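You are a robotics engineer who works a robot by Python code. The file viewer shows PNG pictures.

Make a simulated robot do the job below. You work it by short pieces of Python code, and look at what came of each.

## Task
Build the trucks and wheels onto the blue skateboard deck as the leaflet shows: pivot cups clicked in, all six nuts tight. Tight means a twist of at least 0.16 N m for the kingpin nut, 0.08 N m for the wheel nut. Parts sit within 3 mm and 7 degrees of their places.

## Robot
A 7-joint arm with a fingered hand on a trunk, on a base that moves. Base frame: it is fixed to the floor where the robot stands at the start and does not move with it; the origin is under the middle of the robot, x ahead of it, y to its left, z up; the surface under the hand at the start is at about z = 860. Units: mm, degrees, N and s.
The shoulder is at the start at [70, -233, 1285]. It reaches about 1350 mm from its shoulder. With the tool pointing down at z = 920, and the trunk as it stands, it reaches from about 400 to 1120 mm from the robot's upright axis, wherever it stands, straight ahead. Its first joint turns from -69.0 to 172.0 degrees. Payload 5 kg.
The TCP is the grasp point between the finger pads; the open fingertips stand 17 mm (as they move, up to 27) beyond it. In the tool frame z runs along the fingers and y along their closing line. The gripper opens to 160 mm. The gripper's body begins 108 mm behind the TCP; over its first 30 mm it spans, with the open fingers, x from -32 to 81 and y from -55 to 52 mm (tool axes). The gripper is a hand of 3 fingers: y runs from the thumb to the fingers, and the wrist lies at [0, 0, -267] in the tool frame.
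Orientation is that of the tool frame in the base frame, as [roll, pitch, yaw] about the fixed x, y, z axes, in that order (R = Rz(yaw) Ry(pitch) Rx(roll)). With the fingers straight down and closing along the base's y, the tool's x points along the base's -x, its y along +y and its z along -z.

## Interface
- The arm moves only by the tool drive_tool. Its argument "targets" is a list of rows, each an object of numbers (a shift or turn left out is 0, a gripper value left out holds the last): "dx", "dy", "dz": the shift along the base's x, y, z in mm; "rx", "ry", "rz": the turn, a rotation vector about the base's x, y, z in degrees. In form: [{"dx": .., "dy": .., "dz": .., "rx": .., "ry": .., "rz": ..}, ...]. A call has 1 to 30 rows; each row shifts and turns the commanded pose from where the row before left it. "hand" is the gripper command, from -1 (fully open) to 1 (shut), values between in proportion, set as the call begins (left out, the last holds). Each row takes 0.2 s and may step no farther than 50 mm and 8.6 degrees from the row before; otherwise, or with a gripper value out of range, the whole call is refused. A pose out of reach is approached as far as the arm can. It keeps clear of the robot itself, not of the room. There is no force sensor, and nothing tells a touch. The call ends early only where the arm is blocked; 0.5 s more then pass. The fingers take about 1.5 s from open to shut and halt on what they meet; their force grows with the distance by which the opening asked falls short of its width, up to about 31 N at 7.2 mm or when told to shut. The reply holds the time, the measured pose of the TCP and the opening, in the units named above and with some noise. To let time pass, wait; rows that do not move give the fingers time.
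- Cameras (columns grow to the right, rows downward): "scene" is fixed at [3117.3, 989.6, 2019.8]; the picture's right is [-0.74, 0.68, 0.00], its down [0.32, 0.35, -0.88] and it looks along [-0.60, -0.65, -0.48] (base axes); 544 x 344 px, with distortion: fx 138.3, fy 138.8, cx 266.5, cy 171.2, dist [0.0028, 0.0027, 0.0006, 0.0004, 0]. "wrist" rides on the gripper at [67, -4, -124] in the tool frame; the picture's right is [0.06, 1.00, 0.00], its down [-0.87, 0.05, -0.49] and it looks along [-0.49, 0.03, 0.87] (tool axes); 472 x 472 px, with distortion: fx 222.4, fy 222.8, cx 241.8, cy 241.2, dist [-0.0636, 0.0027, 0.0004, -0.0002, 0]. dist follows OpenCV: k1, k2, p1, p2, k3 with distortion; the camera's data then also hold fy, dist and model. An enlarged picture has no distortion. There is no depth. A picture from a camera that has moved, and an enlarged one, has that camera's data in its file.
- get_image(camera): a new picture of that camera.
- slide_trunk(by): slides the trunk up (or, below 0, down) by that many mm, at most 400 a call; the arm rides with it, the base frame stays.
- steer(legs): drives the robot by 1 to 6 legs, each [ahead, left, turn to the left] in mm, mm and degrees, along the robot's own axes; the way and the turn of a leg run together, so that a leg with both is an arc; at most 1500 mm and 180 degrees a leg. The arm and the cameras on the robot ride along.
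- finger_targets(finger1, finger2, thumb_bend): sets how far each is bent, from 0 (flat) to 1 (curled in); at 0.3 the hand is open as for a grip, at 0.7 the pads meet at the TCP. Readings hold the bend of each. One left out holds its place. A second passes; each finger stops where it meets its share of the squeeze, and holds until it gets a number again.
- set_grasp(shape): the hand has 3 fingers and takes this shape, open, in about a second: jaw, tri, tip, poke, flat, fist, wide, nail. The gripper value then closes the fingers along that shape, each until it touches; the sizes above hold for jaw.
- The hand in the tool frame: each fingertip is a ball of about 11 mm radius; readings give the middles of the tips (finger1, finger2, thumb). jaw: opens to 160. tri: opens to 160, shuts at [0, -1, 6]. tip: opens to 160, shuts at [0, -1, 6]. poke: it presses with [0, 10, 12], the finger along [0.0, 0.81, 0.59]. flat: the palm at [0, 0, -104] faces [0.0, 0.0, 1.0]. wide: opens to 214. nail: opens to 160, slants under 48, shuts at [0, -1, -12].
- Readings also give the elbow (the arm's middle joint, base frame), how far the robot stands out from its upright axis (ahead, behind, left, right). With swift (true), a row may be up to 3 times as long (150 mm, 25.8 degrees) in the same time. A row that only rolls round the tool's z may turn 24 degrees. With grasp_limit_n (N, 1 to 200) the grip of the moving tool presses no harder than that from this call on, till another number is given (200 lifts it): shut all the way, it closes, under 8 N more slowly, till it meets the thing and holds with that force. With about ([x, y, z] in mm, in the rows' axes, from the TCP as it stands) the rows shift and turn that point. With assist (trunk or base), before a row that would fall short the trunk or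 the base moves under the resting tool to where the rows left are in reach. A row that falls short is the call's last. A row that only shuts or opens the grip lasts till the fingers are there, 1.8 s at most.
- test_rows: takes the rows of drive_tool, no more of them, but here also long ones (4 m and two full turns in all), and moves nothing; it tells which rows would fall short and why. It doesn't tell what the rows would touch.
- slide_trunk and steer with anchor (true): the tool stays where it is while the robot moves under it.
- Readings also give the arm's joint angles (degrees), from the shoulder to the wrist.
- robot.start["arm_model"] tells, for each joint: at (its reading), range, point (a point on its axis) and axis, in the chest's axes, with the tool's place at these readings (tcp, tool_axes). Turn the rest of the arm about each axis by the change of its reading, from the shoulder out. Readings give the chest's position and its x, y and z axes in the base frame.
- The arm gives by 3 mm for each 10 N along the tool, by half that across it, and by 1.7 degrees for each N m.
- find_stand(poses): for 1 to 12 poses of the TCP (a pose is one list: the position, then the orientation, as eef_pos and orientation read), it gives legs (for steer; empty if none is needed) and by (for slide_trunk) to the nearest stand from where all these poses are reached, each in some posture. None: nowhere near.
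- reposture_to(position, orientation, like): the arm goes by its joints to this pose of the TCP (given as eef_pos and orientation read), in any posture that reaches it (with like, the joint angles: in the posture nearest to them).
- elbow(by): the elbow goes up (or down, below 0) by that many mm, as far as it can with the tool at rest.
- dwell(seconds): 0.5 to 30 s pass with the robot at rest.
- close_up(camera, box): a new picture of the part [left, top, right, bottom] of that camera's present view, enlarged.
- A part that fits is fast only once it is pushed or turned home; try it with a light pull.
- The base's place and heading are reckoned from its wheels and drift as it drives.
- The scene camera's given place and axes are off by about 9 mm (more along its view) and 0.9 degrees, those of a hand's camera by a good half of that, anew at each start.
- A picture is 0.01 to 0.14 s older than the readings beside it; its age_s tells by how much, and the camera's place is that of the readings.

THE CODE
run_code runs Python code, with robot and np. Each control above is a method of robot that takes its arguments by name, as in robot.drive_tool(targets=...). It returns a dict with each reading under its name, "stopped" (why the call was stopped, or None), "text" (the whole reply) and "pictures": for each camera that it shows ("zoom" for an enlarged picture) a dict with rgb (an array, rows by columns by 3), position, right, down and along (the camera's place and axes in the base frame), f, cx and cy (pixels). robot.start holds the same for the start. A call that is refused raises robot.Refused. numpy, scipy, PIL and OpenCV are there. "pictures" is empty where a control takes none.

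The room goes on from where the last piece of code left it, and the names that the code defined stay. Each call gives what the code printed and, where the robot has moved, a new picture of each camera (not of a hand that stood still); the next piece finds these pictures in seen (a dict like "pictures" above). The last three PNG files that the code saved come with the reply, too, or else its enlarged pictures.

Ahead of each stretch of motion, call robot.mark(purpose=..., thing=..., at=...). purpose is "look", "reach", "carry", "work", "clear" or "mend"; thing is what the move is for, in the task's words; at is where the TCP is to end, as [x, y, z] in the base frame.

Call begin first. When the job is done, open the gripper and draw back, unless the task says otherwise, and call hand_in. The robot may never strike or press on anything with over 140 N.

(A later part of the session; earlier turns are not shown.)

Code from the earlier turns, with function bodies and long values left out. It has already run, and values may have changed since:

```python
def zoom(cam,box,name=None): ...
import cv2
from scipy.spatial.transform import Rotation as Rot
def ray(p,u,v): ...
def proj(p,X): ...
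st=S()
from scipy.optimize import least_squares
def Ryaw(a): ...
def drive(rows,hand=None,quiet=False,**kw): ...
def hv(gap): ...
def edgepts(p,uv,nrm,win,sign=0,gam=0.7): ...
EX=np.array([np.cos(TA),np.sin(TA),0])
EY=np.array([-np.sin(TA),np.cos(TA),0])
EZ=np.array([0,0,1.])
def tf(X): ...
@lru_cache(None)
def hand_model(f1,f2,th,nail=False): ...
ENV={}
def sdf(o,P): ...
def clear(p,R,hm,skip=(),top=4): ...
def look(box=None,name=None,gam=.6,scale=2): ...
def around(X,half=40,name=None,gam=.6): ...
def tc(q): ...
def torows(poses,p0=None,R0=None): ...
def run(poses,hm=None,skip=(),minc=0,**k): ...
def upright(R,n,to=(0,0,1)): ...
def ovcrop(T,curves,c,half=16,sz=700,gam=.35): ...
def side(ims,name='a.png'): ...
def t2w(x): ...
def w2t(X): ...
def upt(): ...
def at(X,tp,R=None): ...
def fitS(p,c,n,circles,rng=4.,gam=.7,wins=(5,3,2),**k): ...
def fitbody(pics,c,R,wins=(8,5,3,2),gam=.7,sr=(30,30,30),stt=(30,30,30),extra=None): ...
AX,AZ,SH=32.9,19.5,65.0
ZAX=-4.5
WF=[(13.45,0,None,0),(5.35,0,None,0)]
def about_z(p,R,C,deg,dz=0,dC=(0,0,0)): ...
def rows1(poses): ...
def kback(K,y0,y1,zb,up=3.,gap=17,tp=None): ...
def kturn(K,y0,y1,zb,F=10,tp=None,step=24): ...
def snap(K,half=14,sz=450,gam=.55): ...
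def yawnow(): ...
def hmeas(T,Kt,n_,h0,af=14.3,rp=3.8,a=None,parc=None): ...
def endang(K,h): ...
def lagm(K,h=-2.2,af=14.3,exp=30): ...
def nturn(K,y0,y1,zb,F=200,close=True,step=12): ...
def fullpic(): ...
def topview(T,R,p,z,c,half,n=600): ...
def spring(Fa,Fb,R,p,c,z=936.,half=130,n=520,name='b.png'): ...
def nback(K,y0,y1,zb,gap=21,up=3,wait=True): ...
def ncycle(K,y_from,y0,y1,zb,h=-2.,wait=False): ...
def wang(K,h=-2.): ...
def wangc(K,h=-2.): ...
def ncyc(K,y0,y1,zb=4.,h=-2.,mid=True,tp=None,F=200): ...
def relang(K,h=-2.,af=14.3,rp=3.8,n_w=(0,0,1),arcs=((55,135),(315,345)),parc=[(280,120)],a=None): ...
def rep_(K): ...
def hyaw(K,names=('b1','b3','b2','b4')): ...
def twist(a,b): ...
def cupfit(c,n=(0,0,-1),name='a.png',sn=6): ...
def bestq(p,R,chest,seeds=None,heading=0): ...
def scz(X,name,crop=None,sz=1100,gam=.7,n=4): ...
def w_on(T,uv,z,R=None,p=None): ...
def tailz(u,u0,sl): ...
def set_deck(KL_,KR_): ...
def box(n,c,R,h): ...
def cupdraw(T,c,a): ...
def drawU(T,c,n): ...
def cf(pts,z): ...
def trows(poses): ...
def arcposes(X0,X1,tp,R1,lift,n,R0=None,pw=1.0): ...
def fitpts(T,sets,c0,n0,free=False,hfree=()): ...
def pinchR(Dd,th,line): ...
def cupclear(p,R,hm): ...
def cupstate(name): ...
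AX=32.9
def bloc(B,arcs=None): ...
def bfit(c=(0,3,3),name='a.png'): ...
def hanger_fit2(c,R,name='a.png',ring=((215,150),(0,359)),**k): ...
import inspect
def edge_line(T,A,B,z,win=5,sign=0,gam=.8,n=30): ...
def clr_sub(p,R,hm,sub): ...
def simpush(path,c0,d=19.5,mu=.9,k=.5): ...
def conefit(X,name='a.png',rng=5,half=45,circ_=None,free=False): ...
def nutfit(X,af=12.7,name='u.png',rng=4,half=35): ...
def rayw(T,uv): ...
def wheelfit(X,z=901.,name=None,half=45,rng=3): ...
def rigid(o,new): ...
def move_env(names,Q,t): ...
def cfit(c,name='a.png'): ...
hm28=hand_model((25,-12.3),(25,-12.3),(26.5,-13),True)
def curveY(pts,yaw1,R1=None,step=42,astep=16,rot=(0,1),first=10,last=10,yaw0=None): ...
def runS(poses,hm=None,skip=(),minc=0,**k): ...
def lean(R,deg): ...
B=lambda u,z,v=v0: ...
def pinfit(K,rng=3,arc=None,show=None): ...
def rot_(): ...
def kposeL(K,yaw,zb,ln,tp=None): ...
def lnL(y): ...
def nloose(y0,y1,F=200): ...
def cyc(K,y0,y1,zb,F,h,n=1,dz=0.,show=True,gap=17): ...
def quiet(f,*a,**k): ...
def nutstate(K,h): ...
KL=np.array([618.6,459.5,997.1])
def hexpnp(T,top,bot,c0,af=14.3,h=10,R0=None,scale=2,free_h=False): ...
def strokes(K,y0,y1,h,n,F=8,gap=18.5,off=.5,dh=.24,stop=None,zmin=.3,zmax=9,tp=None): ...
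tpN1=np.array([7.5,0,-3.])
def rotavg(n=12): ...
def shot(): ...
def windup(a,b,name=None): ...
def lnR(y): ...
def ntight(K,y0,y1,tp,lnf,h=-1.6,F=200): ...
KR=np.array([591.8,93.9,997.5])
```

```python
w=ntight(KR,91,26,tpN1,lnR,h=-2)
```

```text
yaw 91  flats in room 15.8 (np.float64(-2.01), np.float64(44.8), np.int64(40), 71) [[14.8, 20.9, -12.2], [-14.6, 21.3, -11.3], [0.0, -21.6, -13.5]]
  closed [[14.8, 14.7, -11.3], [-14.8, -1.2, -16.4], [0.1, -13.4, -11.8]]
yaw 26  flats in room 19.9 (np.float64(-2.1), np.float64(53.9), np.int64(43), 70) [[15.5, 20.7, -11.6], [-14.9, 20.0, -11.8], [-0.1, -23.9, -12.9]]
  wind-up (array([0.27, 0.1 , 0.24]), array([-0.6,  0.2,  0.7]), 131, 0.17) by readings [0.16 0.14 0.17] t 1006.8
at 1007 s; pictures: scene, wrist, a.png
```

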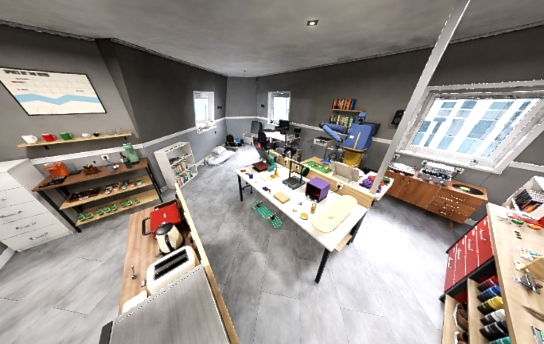

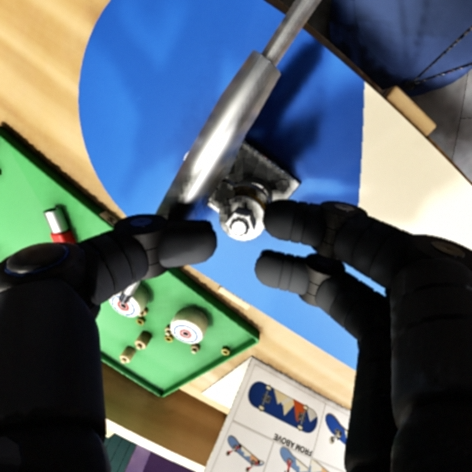

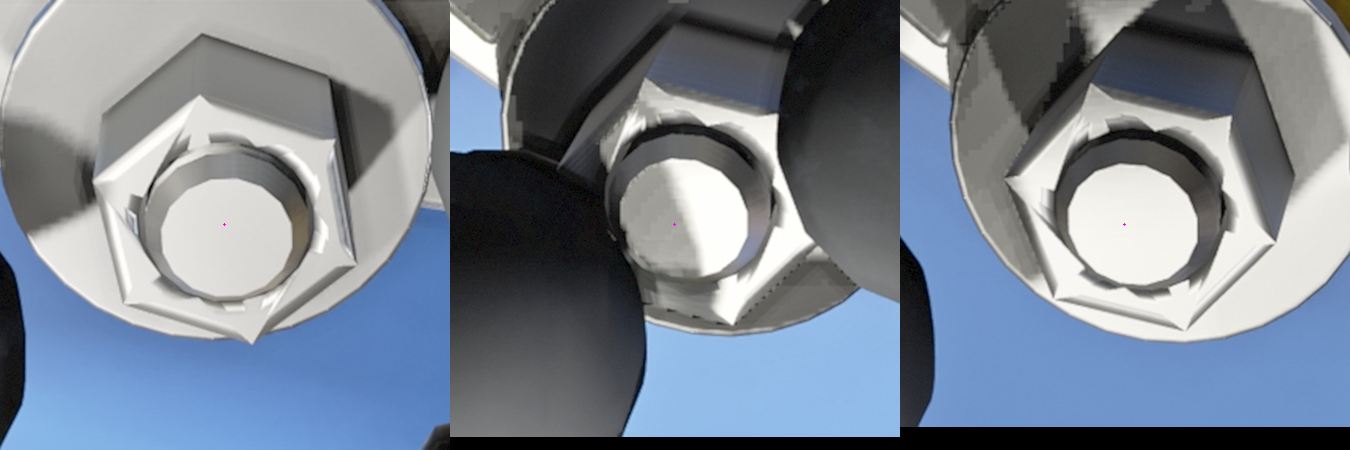

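```python
w=ntight(KR,93,26,tpN1,lnR,h=-2.1)
```

```text
yaw 93  flats in room 21.2 (np.float64(-2.12), np.float64(48.2), np.int64(38), 70) [[15.5, 20.7, -11.6], [-14.8, 21.1, -11.8], [-0.1, -23.9, -12.9]]
  closed [[15.4, 14.4, -10.9], [-14.9, -1.4, -16.9], [0.2, -14.0, -12.2]]
yaw 26  flats in room 34.4 (np.float64(-2.15), np.float64(8.4), np.int64(50), 70) [[15.3, 21.8, -12.0], [-15.2, 20.0, -11.6], [0.2, -22.4, -12.6]]
  wind-up (array([0.36, 0.18, 0.6 ]), array([-0.8, -0.1,  1.1]), 136, 0.22) by readings [0.15 0.28 0.15] t 1012.5
at 1013 s; pictures: scene, wrist, a.png
```

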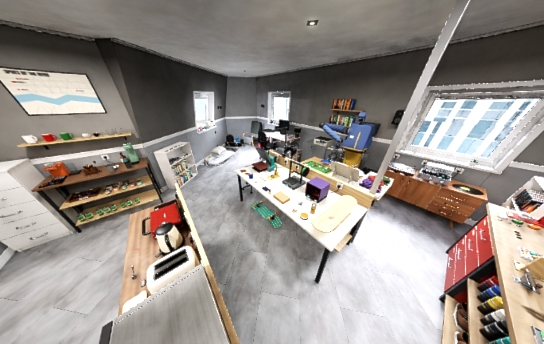

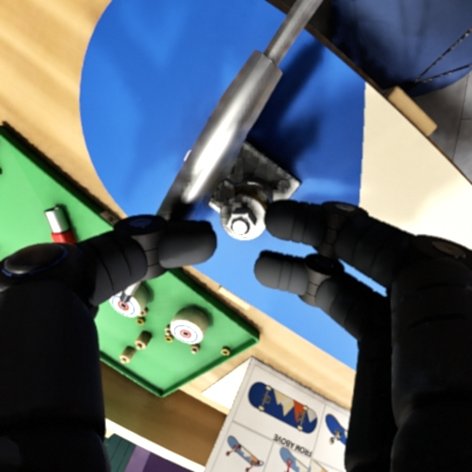

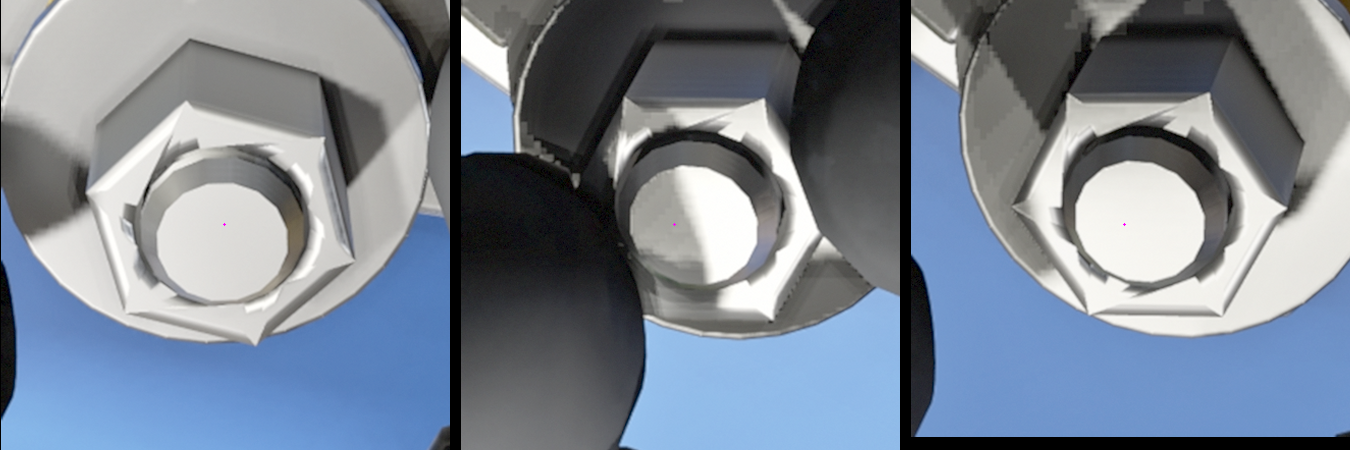

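```python
NUTR=34.4
def lean_to(K,y,z,ln,tp): return kposeL(K,y,z,ln,tp)
AL=KL+AX*EY+[0,0,ZAX];tpH=np.array([0,-.5,-12.5]);Rh=Ryaw(-5);G=AL+29*EX+[0,0,-1]
pG=at(G,tpH,Rh);print(clear(pG,Rh,hm28,['hbodyL','hmidL','haxleL'],3),clear(pG,Rh,hm28,[],2))
robot.mark(purpose='reach',thing='hanger',at=[float(x) for x in pG])
ps=curveY([st.p+[-1,3,25],st.p+[8,50,52],pG+[-5,-60,58],pG+[0,0,32]],-5,Rh,rot=(.08,.8),first=7,last=8,astep=7,yaw0=26)
run(ps,hm28,['kingR','stackR'],minc=0,hand=hv(30))
K_=pinfit(KL,3,show='u.png')
q=look([120,80,360,320],'a.png',.7);T=tc(q)
for s in(-65,65): print(proj(T,w2t(K_+AX*EY+[0,0,ZAX]+s*EX))*2)
```

```text
[(6.6, 'stackL', 'th2'), (11.9, 'hringL', 'th2'), (13.1, 'kingL', 'th2')] [(5.7, 'hbodyL', 'f12'), (6.5, 'hmidL', 'f12')]
clear [(3.3, 'hbodyR', 'th2', 0), (4.1, 'hmidR', 'th2', 0), (8.1, 'haxleR', 'th2', 0)] 13
t 1015.6 cmd [ 650.4   490.25 1011.1 ] meas-cmd [ 0.96 -1.52  1.11] rot [0.19 0.42 0.14] gap 27.5 q [101, -3, -109, 94, -70, 10, 102] 
pin [618.04 457.65 997.1 ] 0.83
[ 502.3  -152.53]
[447.19 724.52]
at 1016 s; pictures: scene, wrist, u.png, a.png
```

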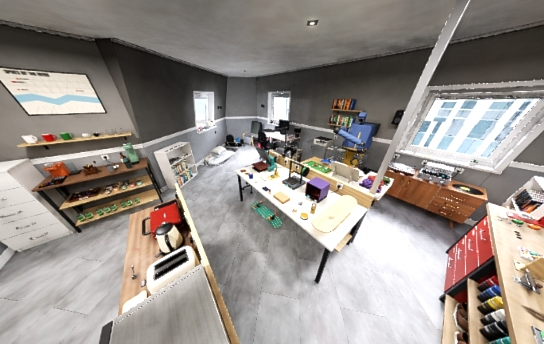

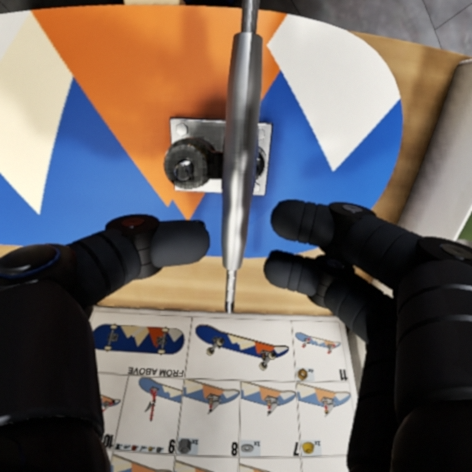

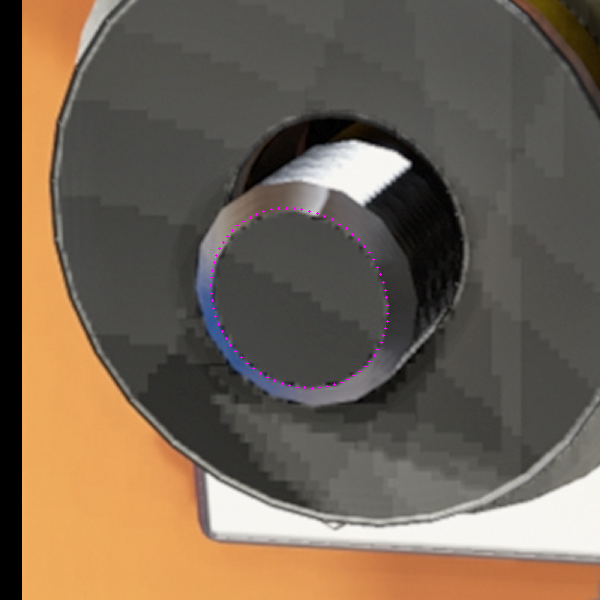

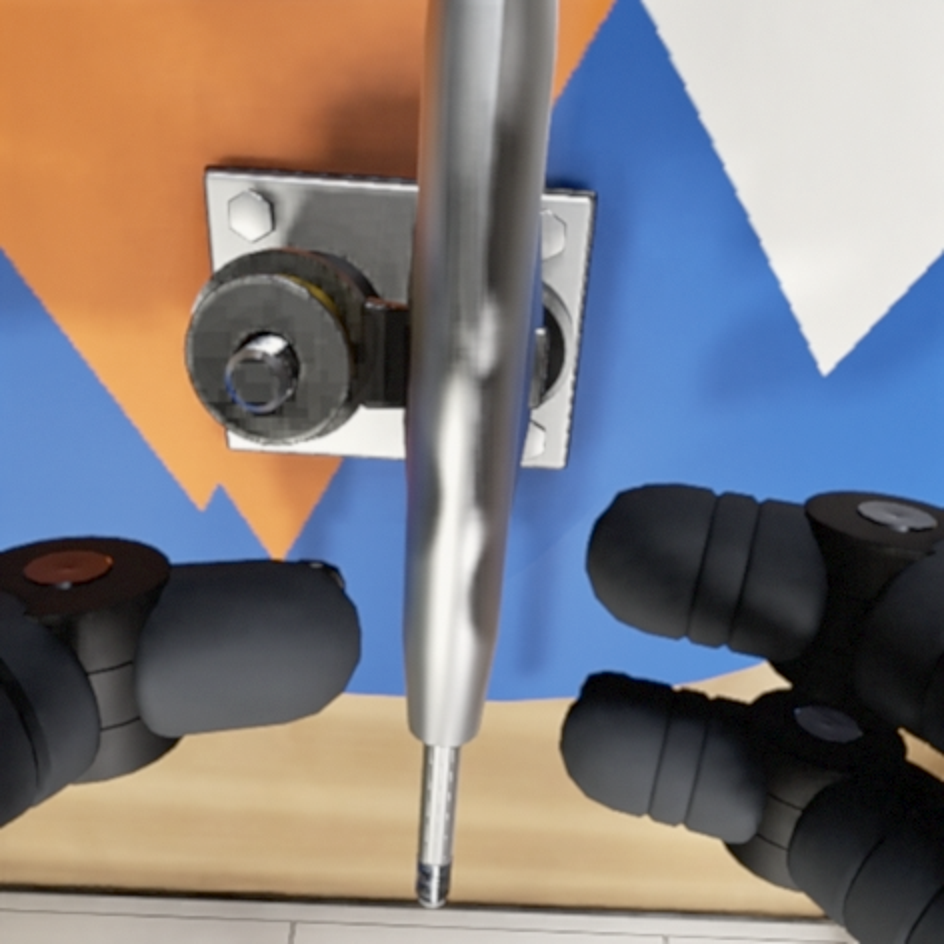

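```python
def axle_line(K,s,z=None,spans=((-100,-72),(72,97)),name=None,ang=-5.,A=None):
    """centre line of the two bare axle stubs, from their edges; returns middle (without the shift along it), direction"""
    z=K[2]+ZAX if z is None else z;d=Rot.from_euler('z',ang,degrees=True).apply([1,0,0]);e=np.cross(EZ,d);A=K+s*AX*e if A is None else np.array(A,float);A[2]=z;P=[];ims=[]
    for a,b in spans:
        X=A+d*(a+b)/2;T0=tc(look());uv=proj(T0,w2t(X))
        if not(0<uv[0]<472 and 0<uv[1]<472): continue
        q=around(X,40);T=tc(q);cv=[]
        for u in np.linspace(a,b,12):
            c=w2t(A+d*u);v=c-T['position'];n=np.cross(v,st.R.inv().apply(d));n/=np.linalg.norm(n);E=[]
            for sg in(1,-1):
                uv=proj(T,np.array([c+sg*4*n]));nr=proj(T,np.array([c+sg*5*n]))-uv;sc_=np.linalg.norm(nr);nr/=sc_
                if not(8<uv[0,0]<464 and 8<uv[0,1]<464): break
                e_,ok=edgepts(T,uv,nr,2.2*sc_,0,.7)
                if ok[0]: E.append(e_[0])
            if len(E)==2 and abs(np.linalg.norm(E[0]-E[1])/sc_-8)<.9: P.append(w_on(T,(E[0]+E[1])/2,z));cv+=E
        if cv: ims.append(ovcrop(T,[np.array(cv)],w2t(X),22,400,.7))
    P=np.array(P);u=(P-A)@d;v=(P-A)@e;k=np.polyfit(u,v,1) if np.ptp(u)>60 else [0,np.median(v)]
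    if name and ims: side(ims,name)
    print('axle: side shift %.2f angle %.2f n=%d res %.2f'%(k[1],ang+np.degrees(k[0]),len(P),np.std(v-np.polyval(k,u))));return A+k[1]*e,ang+np.degrees(k[0])
KL=np.array([618.2,458.0,997.1])
AL,angL=axle_line(KL,1,spans=((-86,-70),(72,97)),name='u.png');print(AL,AL-KL)
```

```text
Traceback (most recent call last):
  File "code417", line 21, in <module>
    AL,angL=axle_line(KL,1,spans=((-86,-70),(72,97)),name='u.png');print(AL,AL-KL)
            ~~~~~~~~~^^^^^^^^^^^^^^^^^^^^^^^^^^^^^^^^^^^^^^^^^^^^^
  File "code417", line 12, in axle_line
    if not(8<uv[0,0]<464 and 8<uv[0,1]<464): break
             ~~^^^^^
IndexError: too many indices for array: array is 1-dimensional, but 2 were indexed
at 1016 s; pictures: 2970_zoom.png
```

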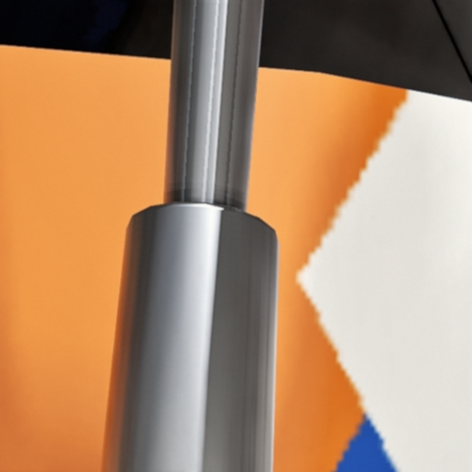

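```python
src=inspect.getsource(axle_line).replace("uv=proj(T,np.array([c+sg*4*n]));nr=proj(T,np.array([c+sg*5*n]))-uv","uv=np.atleast_2d(proj(T,c+sg*4*n));nr=np.atleast_2d(proj(T,c+sg*5*n))-uv");exec(src)
AL,angL=axle_line(KL,1,spans=((-80,-68),(72,97)),name='u.png');print(AL,AL-KL)
```

```text
axle: side shift -0.26 angle -5.00 n=12 res 0.05
[621.04 490.52 992.6 ] [ 2.84 32.52 -4.5 ]
at 1016 s; pictures: u.png
```

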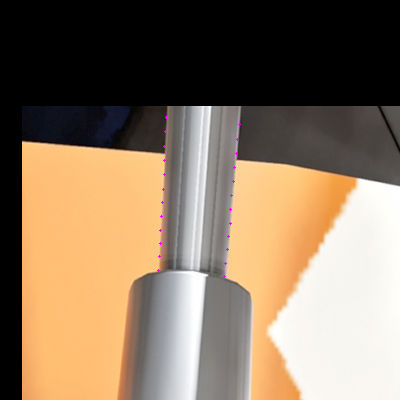

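```python
print(tf(w_on(T,(433/2,880/2),992.6))-tf(AL))
G=AL+29*EX+[0,0,-1];pG=at(G,tpH,Rh)
run([(pG+[0,0,z],Rh) for z in(20,8,2,0)],hm28,['hbodyL','hmidL','haxleL'],minc=2)
drive([dict(dz=0)],hand=1,grasp_limit_n=24,quiet=True);print(st.last['fingertips'])
K_=pinfit(KL,3)
robot.mark(purpose='work',thing='hanger',at=[float(x) for x in pG+[0,0,12.5]])
run([(pG+[0,0,z],Rh) for z in(3,7,10.5,12.5)]);print(st.last['fingertips'])
q=look([120,80,360,320],'a.png',.7);T=tc(q);scz(KL+[0,20,-20],'u.png',crop=110)
```

```text
[107.11  -1.09   0.  ]
clear [(6.1, 'stackL', 'th2', 3), (11.6, 'hringL', 'th2', 3), (12.8, 'kingL', 'th2', 2)] 4
t 1016.8 cmd [649.98 488.49 979.1 ] meas-cmd [ 0.31 -0.21 -0.57] rot [0.25 0.31 0.08] gap 27.5 q [99, -3, -110, 94, -68, 8, 102] 
[[14.9, 16.8, -12.1], [-15.0, 17.2, -13.6], [-0.2, -18.3, -15.0]]
pin [618.57 458.04 997.1 ] 0.35
t 1019.2 cmd [649.98 488.49 991.6 ] meas-cmd [ 2.03 -1.11  0.75] rot [0.3  0.12 0.06] gap 12.6 q [100, -3, -110, 94, -69, 8, 102] 
[[15.6, 16.8, -11.8], [-14.8, 15.5, -11.5], [-0.1, -17.8, -13.8]]
at 1019 s; pictures: scene, wrist, a.png, u.png
```

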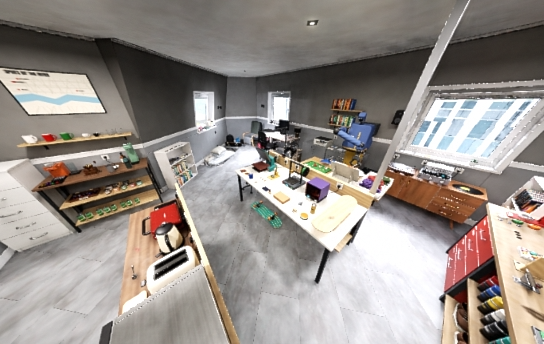

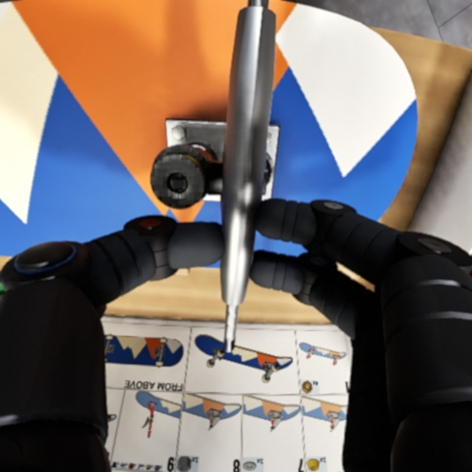

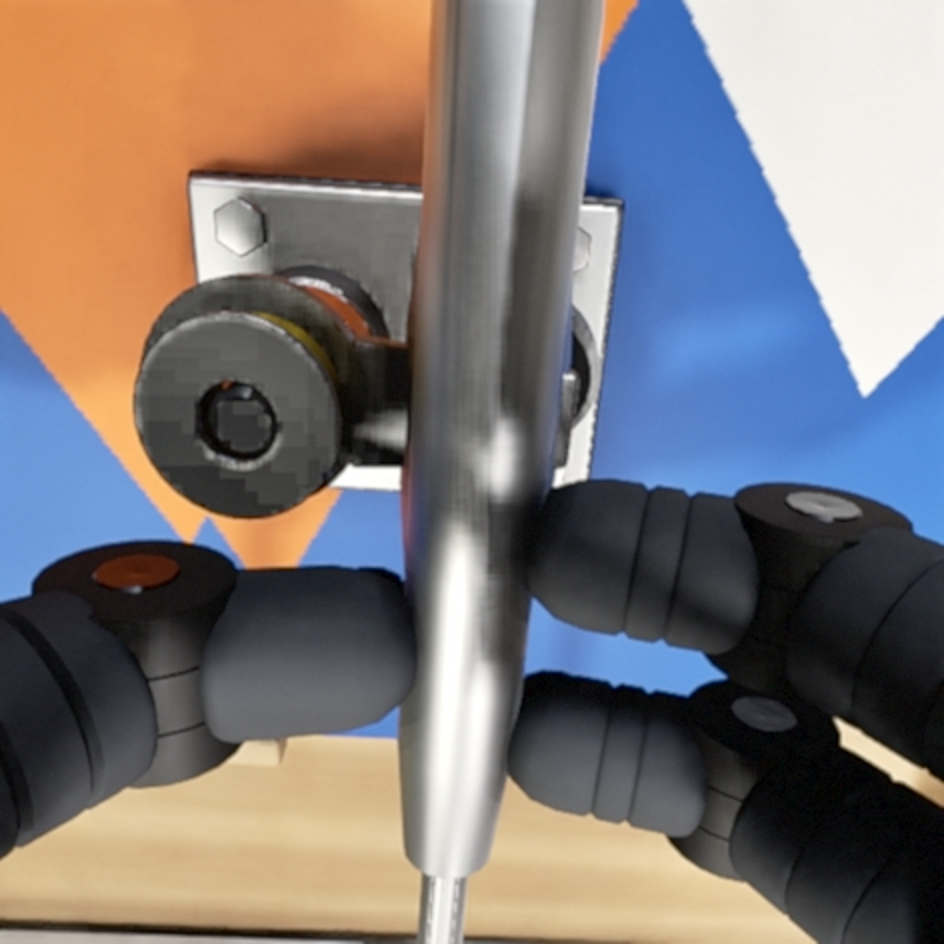

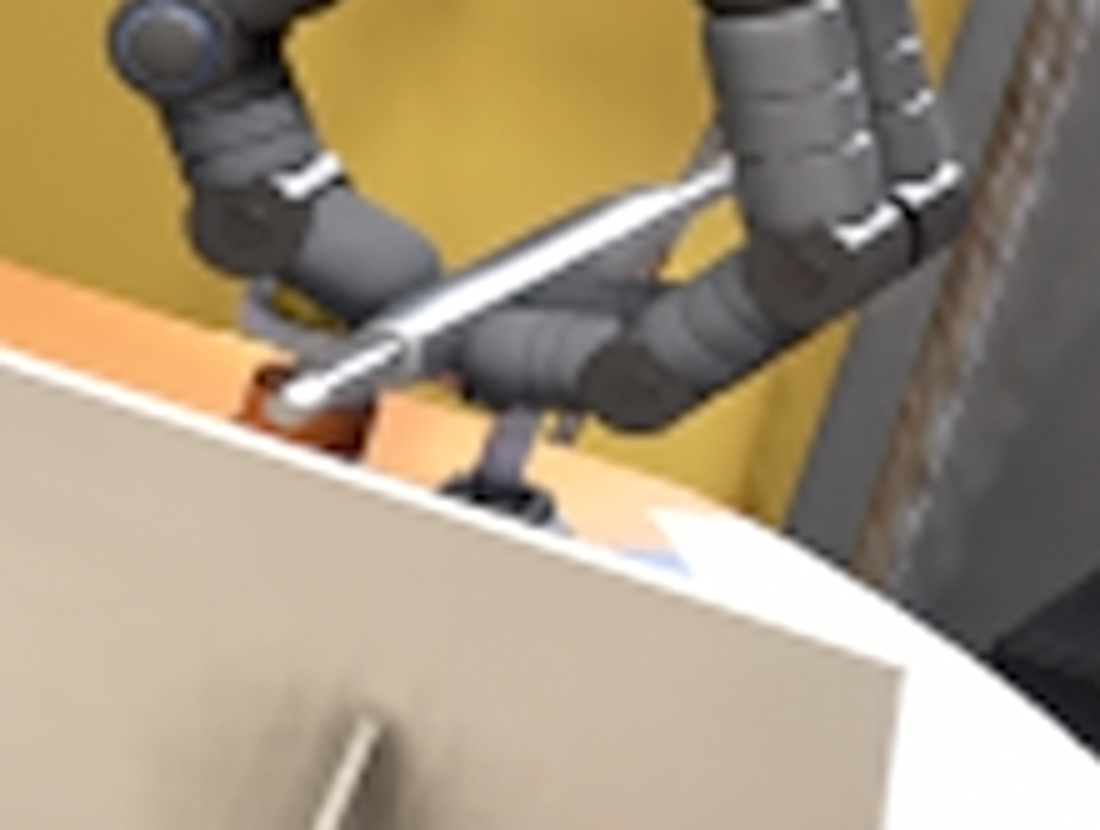

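```python
K_=pinfit(KL,2,show='u.png');KS=(K_+np.array([618.5,458.0,997.1]))/2
q=around(KS,45);Tq=tc(q);wf=fitS(Tq,w2t(KS+[0,0,.8]),upt(),WF,rng=2,sn=4);print('washer',t2w(wf['c']),st.R.apply(wf['n']),wf['res'])
pS,RS=st.p.copy(),st.R
run([about_z(pS,RS,KS,a,dz) for a,dz in((3,.3),(8,.5),(15,.5))]);print(st.last['fingertips'])
q=look([120,80,360,320],'a.png',.7);T=tc(q);scz(KL+[0,20,-20],'b.png',crop=110)
```

```text
pin [619.11 458.66 997.1 ] 0.49
washer [618.38 458.48 998.81] [-0.04  0.01  1.  ] 0.33807883715030373
t 1020.2 cmd [641.11 495.53 992.1 ] meas-cmd [ 1.44 -0.93  2.7 ] rot [ 0.17  0.04 -0.31] gap 12.7 q [101, -4, -111, 95, -67, 9, 89] 
[[15.5, 17.1, -11.5], [-14.9, 14.7, -13.2], [-0.1, -17.8, -13.8]]
at 1020 s; pictures: scene, wrist, u.png, a.png, b.png
```

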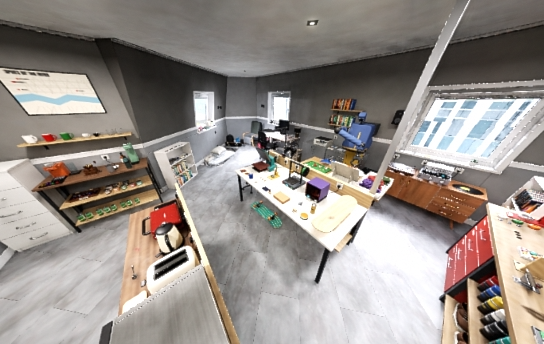

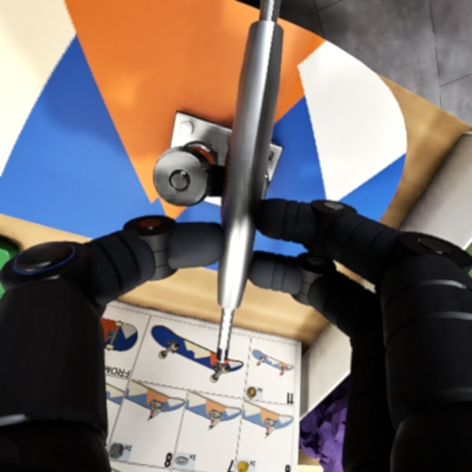

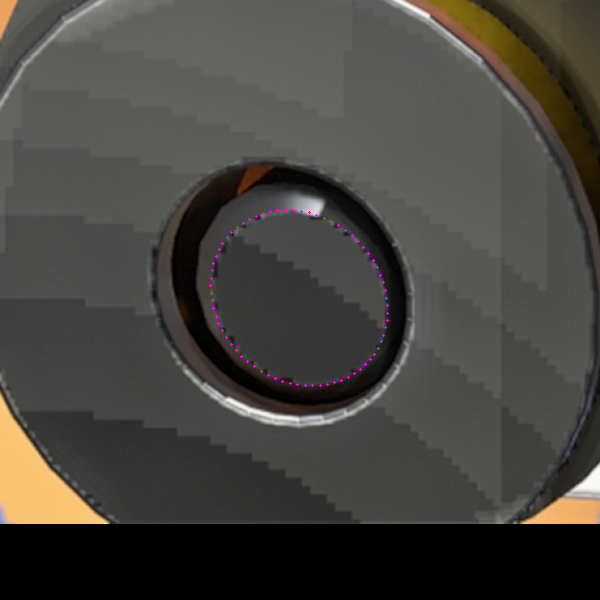

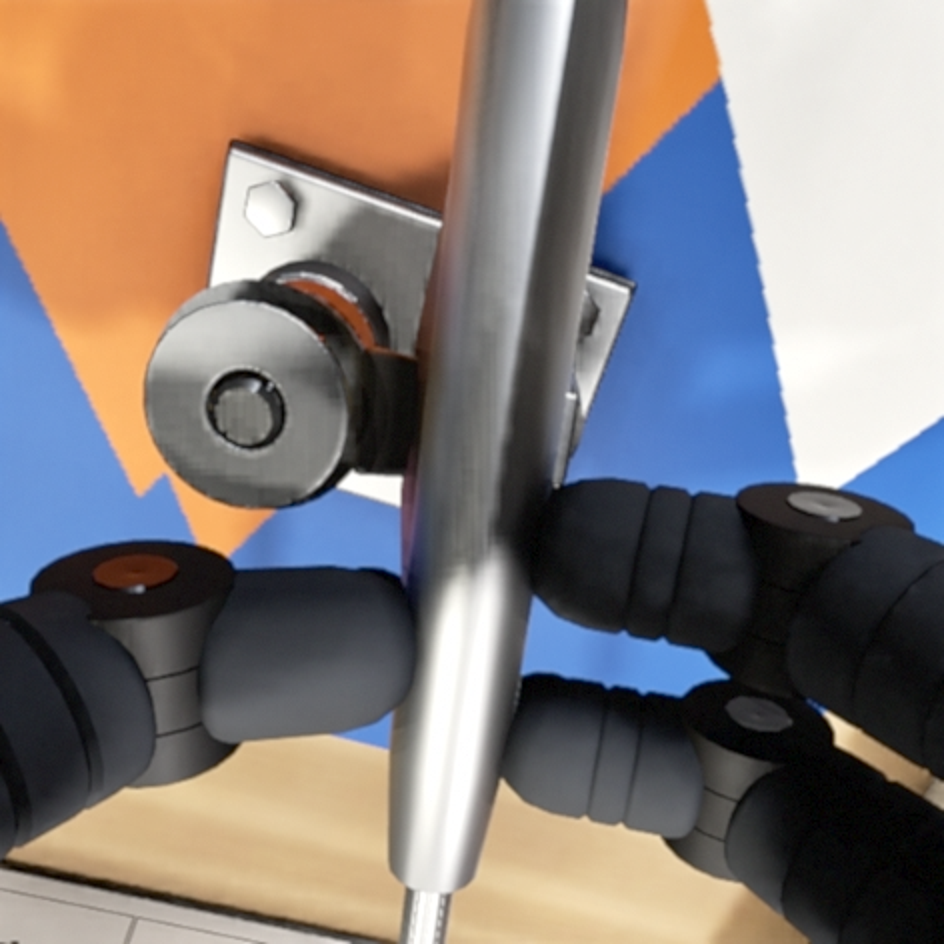

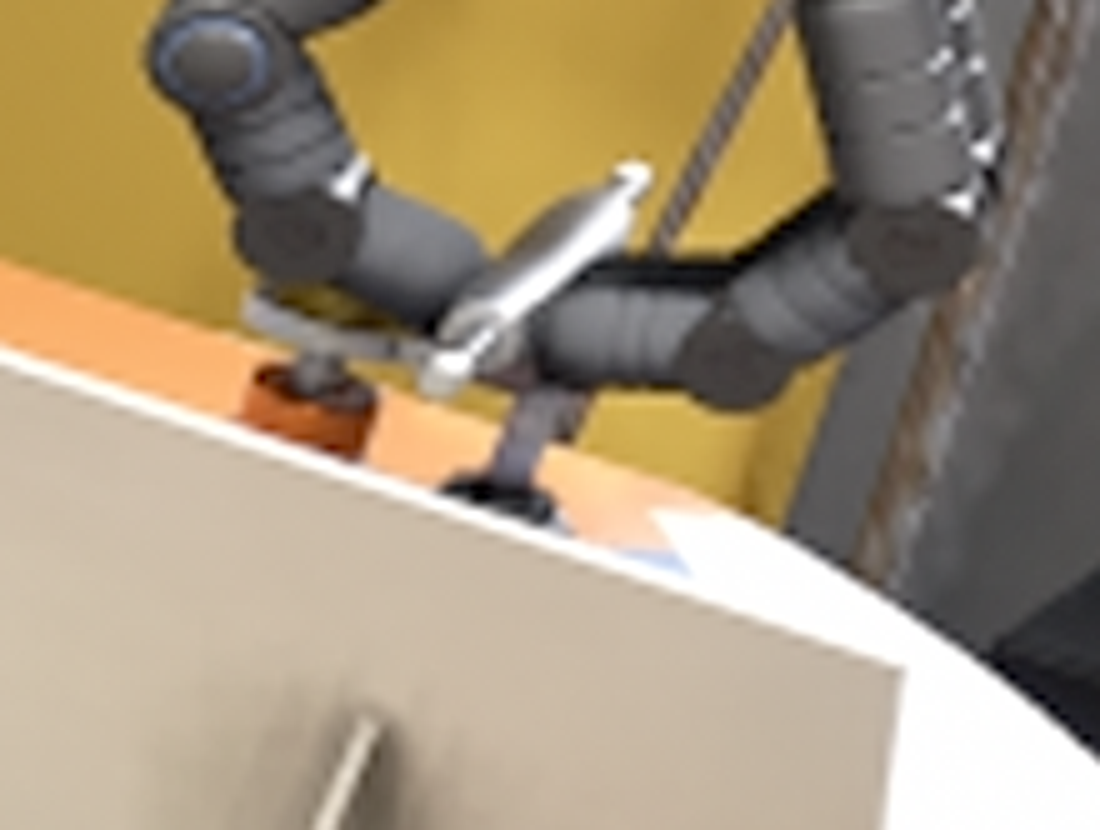

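```python
q=around(KS,45);Tq=tc(q);wf=fitS(Tq,w2t(KS+[0,0,.8]),upt(),WF,rng=2,sn=6);print('washer',t2w(wf['c']),st.R.apply(wf['n']),wf['res'])
ims=[ovcrop(Tq,wf['curves'],wf['c'],24,600,.6)]
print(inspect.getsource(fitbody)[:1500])
c0=w2t(KS+[0,0,-11]);R0=st.R.inv()*Rot.from_euler('z',85+15,degrees=True)
print(c0)
q=around(t2w(c0+R0.apply([AX,70,AZ])),60,'b.png');q=around(t2w(c0+R0.apply([AX,-80,AZ])),50,'u.png')
side(ims)
```

```text
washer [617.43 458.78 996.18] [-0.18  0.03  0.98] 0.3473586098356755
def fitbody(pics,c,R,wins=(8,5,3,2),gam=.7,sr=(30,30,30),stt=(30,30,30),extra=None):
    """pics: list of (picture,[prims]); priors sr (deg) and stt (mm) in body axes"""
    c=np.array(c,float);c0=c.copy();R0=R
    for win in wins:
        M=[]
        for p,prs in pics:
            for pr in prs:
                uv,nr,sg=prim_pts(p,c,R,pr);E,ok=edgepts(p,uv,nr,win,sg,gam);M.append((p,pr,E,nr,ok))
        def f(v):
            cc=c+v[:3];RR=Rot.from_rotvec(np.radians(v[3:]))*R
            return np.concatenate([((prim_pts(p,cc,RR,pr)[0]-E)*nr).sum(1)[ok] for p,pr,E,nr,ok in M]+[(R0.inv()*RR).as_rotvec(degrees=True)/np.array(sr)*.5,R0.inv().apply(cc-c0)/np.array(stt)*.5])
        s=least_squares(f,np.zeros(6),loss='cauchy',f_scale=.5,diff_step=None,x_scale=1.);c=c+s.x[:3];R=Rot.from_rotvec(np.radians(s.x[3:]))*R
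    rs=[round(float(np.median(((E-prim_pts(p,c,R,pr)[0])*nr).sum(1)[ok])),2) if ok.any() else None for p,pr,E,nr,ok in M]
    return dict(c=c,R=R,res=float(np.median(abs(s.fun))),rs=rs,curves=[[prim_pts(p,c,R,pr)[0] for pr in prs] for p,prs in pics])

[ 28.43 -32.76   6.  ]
at 1020 s; pictures: b.png, u.png, a.png
```

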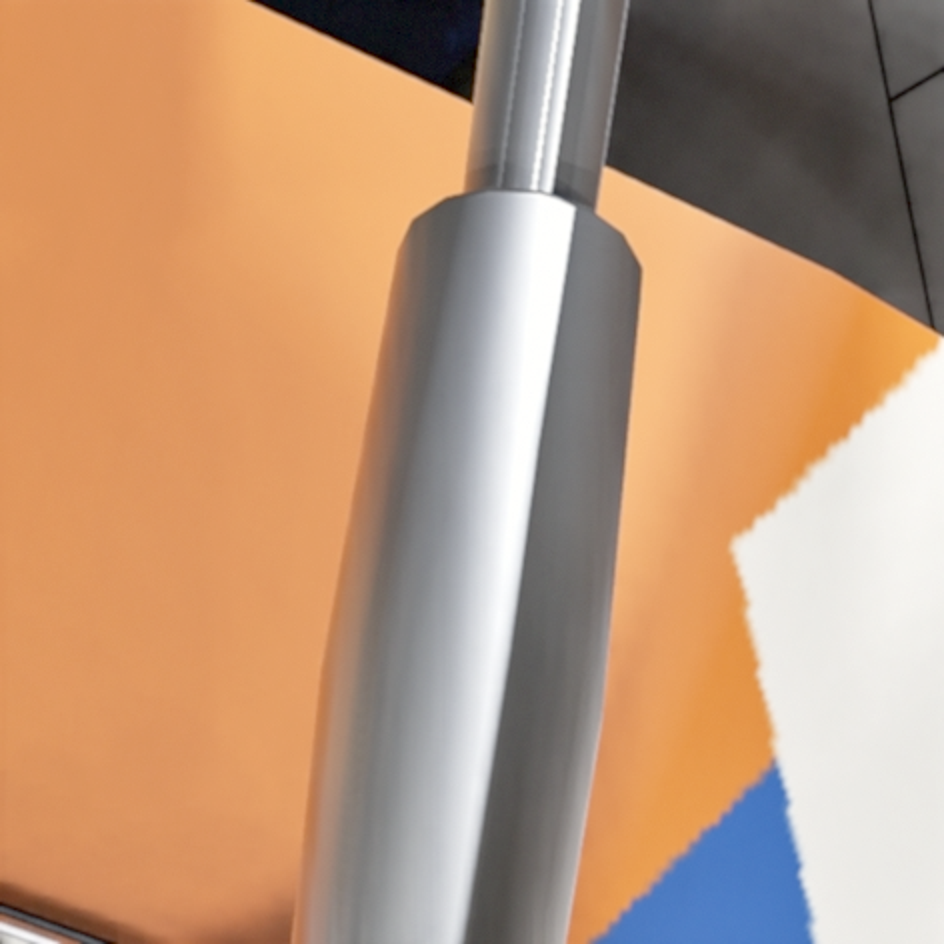

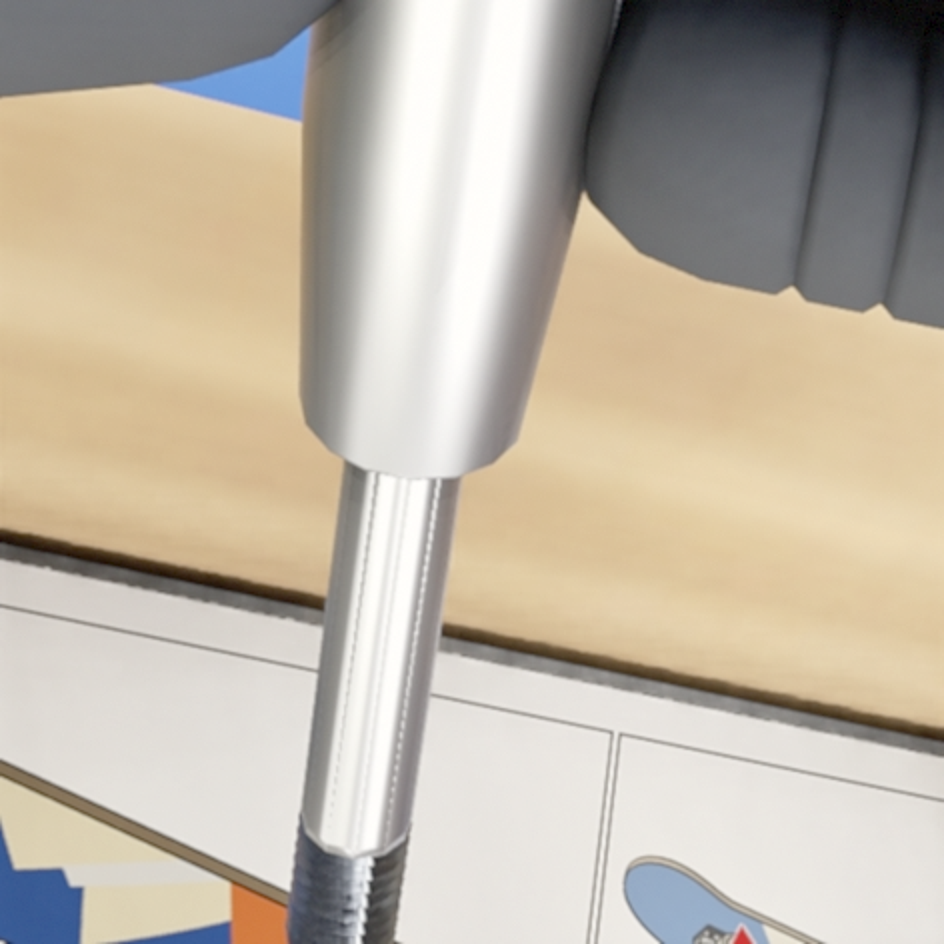

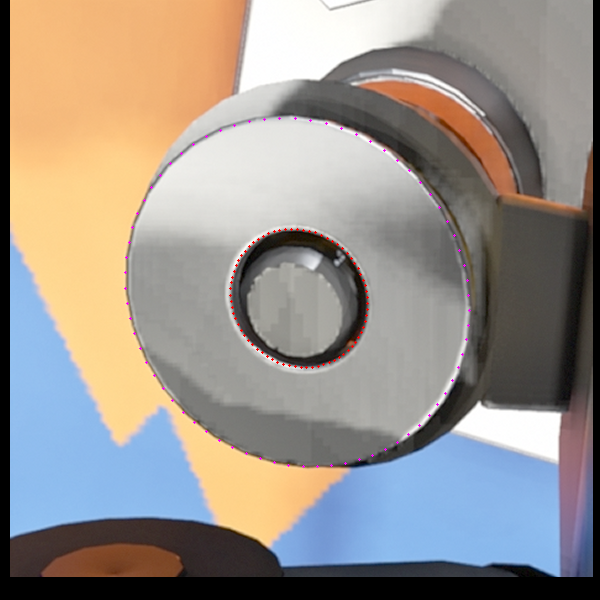

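```python
nW=wf['n'].copy();cR=wf['c']-12*nW;print(t2w(cR))
def hang_pose(yawdeg,z,n,c,K=None,tilt=0,R0=None):
    """hand pose that holds the ring's middle c (tool) at the pin, at height z, with its normal n (tool) upright"""
    K=KS if K is None else K;R_=upright(Ryaw(yawdeg),n);return (at(np.r_[K[:2],z],c,R_),R_)
p0,R0=st.p.copy(),st.R;p1,R1=hang_pose(12,988.3,nW,cR)
rv=(R1*R0.inv()).as_rotvec();X0=t2w(cR)+[0,0,4.2];X1=np.r_[KS[:2],988.3]
ps=[(p0+[0,0,2],R0),(p0+[0,0,4.2],R0)]+[(at(X0+(X1-X0)*u,cR,Rot.from_rotvec(rv*u)*R0),Rot.from_rotvec(rv*u)*R0) for u in(.33,.66,1)]+[hang_pose(y,988.3,nW,cR) for y in(17,23)]
run(ps,hand=1,grasp_limit_n=200);print(st.last['fingertips'])
q=around(KS,45);Tq=tc(q);wf=fitS(Tq,w2t(KS+[0,0,3]),upt(),WF,rng=3,sn=8);print('washer',t2w(wf['c']),st.R.apply(wf['n']),wf['res'])
side([ovcrop(Tq,wf['curves'],wf['c'],24,600,.6)]);scz(KL+[0,20,-20],'b.png',crop=110)
```

```text
[619.55 458.4  984.38]
t 1022.1 cmd [632.61 499.41 993.26] meas-cmd [1.1  0.86 0.99] rot [ 0.29  0.05 -0.21] gap 11.8 q [101, -5, -112, 89, -66, 22, 72] 
[[15.1, 16.2, -11.4], [-14.9, 14.7, -13.2], [-0.1, -17.8, -13.8]]
washer [ 619.9   457.58 1000.29] [ 0.08 -0.01  1.  ] 0.37823759941675916
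at 1022 s; pictures: scene, wrist, a.png, b.png
```

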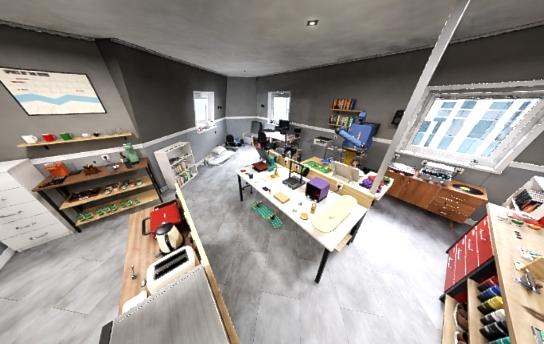

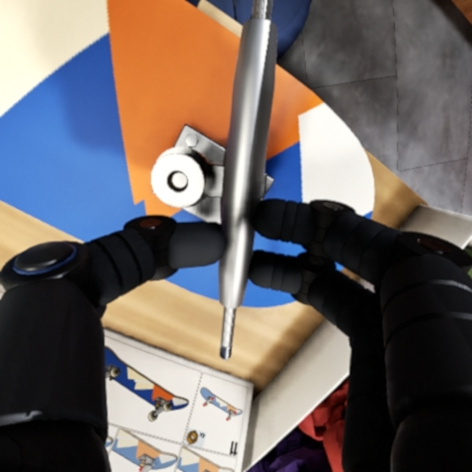

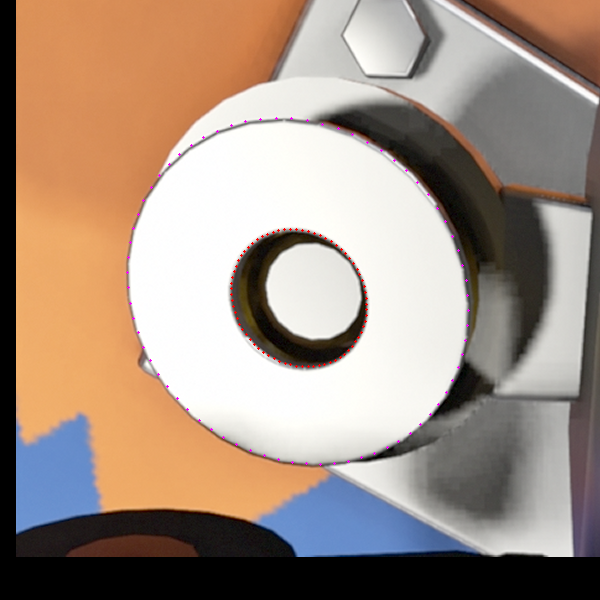

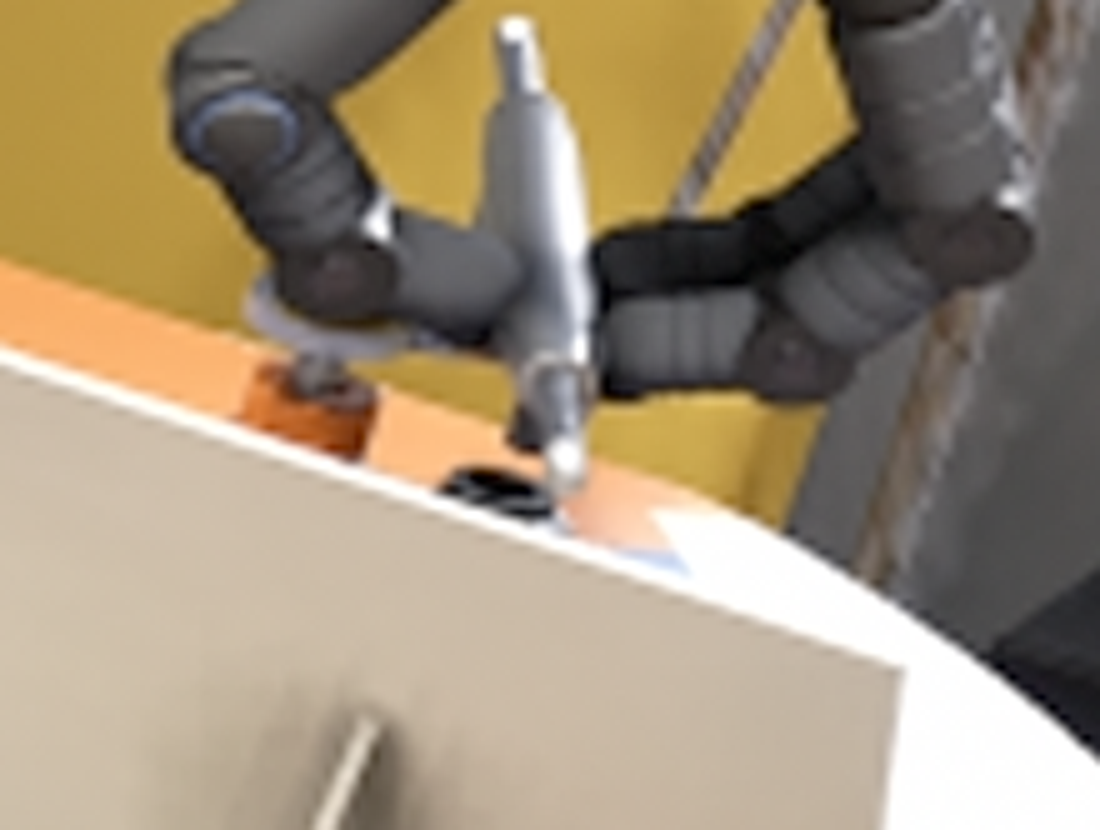

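```python
nW=wf['n'].copy();cR=wf['c']-12*nW;print(t2w(cR),nW)
ys=np.r_[27,33,np.arange(40.5,170,7.6),172.5,175];zs_=np.interp(ys,[23,33,75,175],[988.3,987,980,978])
ps=[hang_pose(y,z,nW,cR) for y,z in zip(ys,zs_)]
hmHn=hand_model((16,-12),(15,-12),(18,-14),True)
run(ps,hmHn,['hbodyL','hmidL','haxleL','hringL','stackL'],minc=3);print(st.last['fingertips'])
q=around(KS,45);Tq=tc(q);wf=fitS(Tq,w2t(KS+[0,0,-7]),upt(),[(13.45,0,None,0)],rng=3,sn=8);print('washer',t2w(wf['c']),st.R.apply(wf['n']),wf['res'])
side([ovcrop(Tq,wf['curves'],wf['c'],24,600,.6)]);K_=pinfit(KS,3)
q=look([60,60,400,400],'b.png',.7)
```

```text
[618.96 457.75 988.33] [ 0.1   0.02 -0.99]
clear [(13.5, 'kingL', 'th2', 10), (30.4, 'pivL', 'th2', 7), (39.5, 'bossL', 'th2', 21)] 22
t 1026.8 cmd [587.57 427.64 983.39] meas-cmd [ 0.27 -0.13  0.29] rot [-0.27  0.12 -0.19] gap 11.3 q [115, -8, -126, 111, -50, 6, -61] 
[[15.6, 14.0, -13.3], [-15.4, 14.6, -12.1], [-0.1, -17.8, -13.8]]
washer [619.78 459.61 989.6 ] [-0.01 -0.05  1.  ] 0.2561162136214282
pin [619.61 460.42 997.1 ] 0.36
at 1027 s; pictures: scene, wrist, a.png, b.png
```

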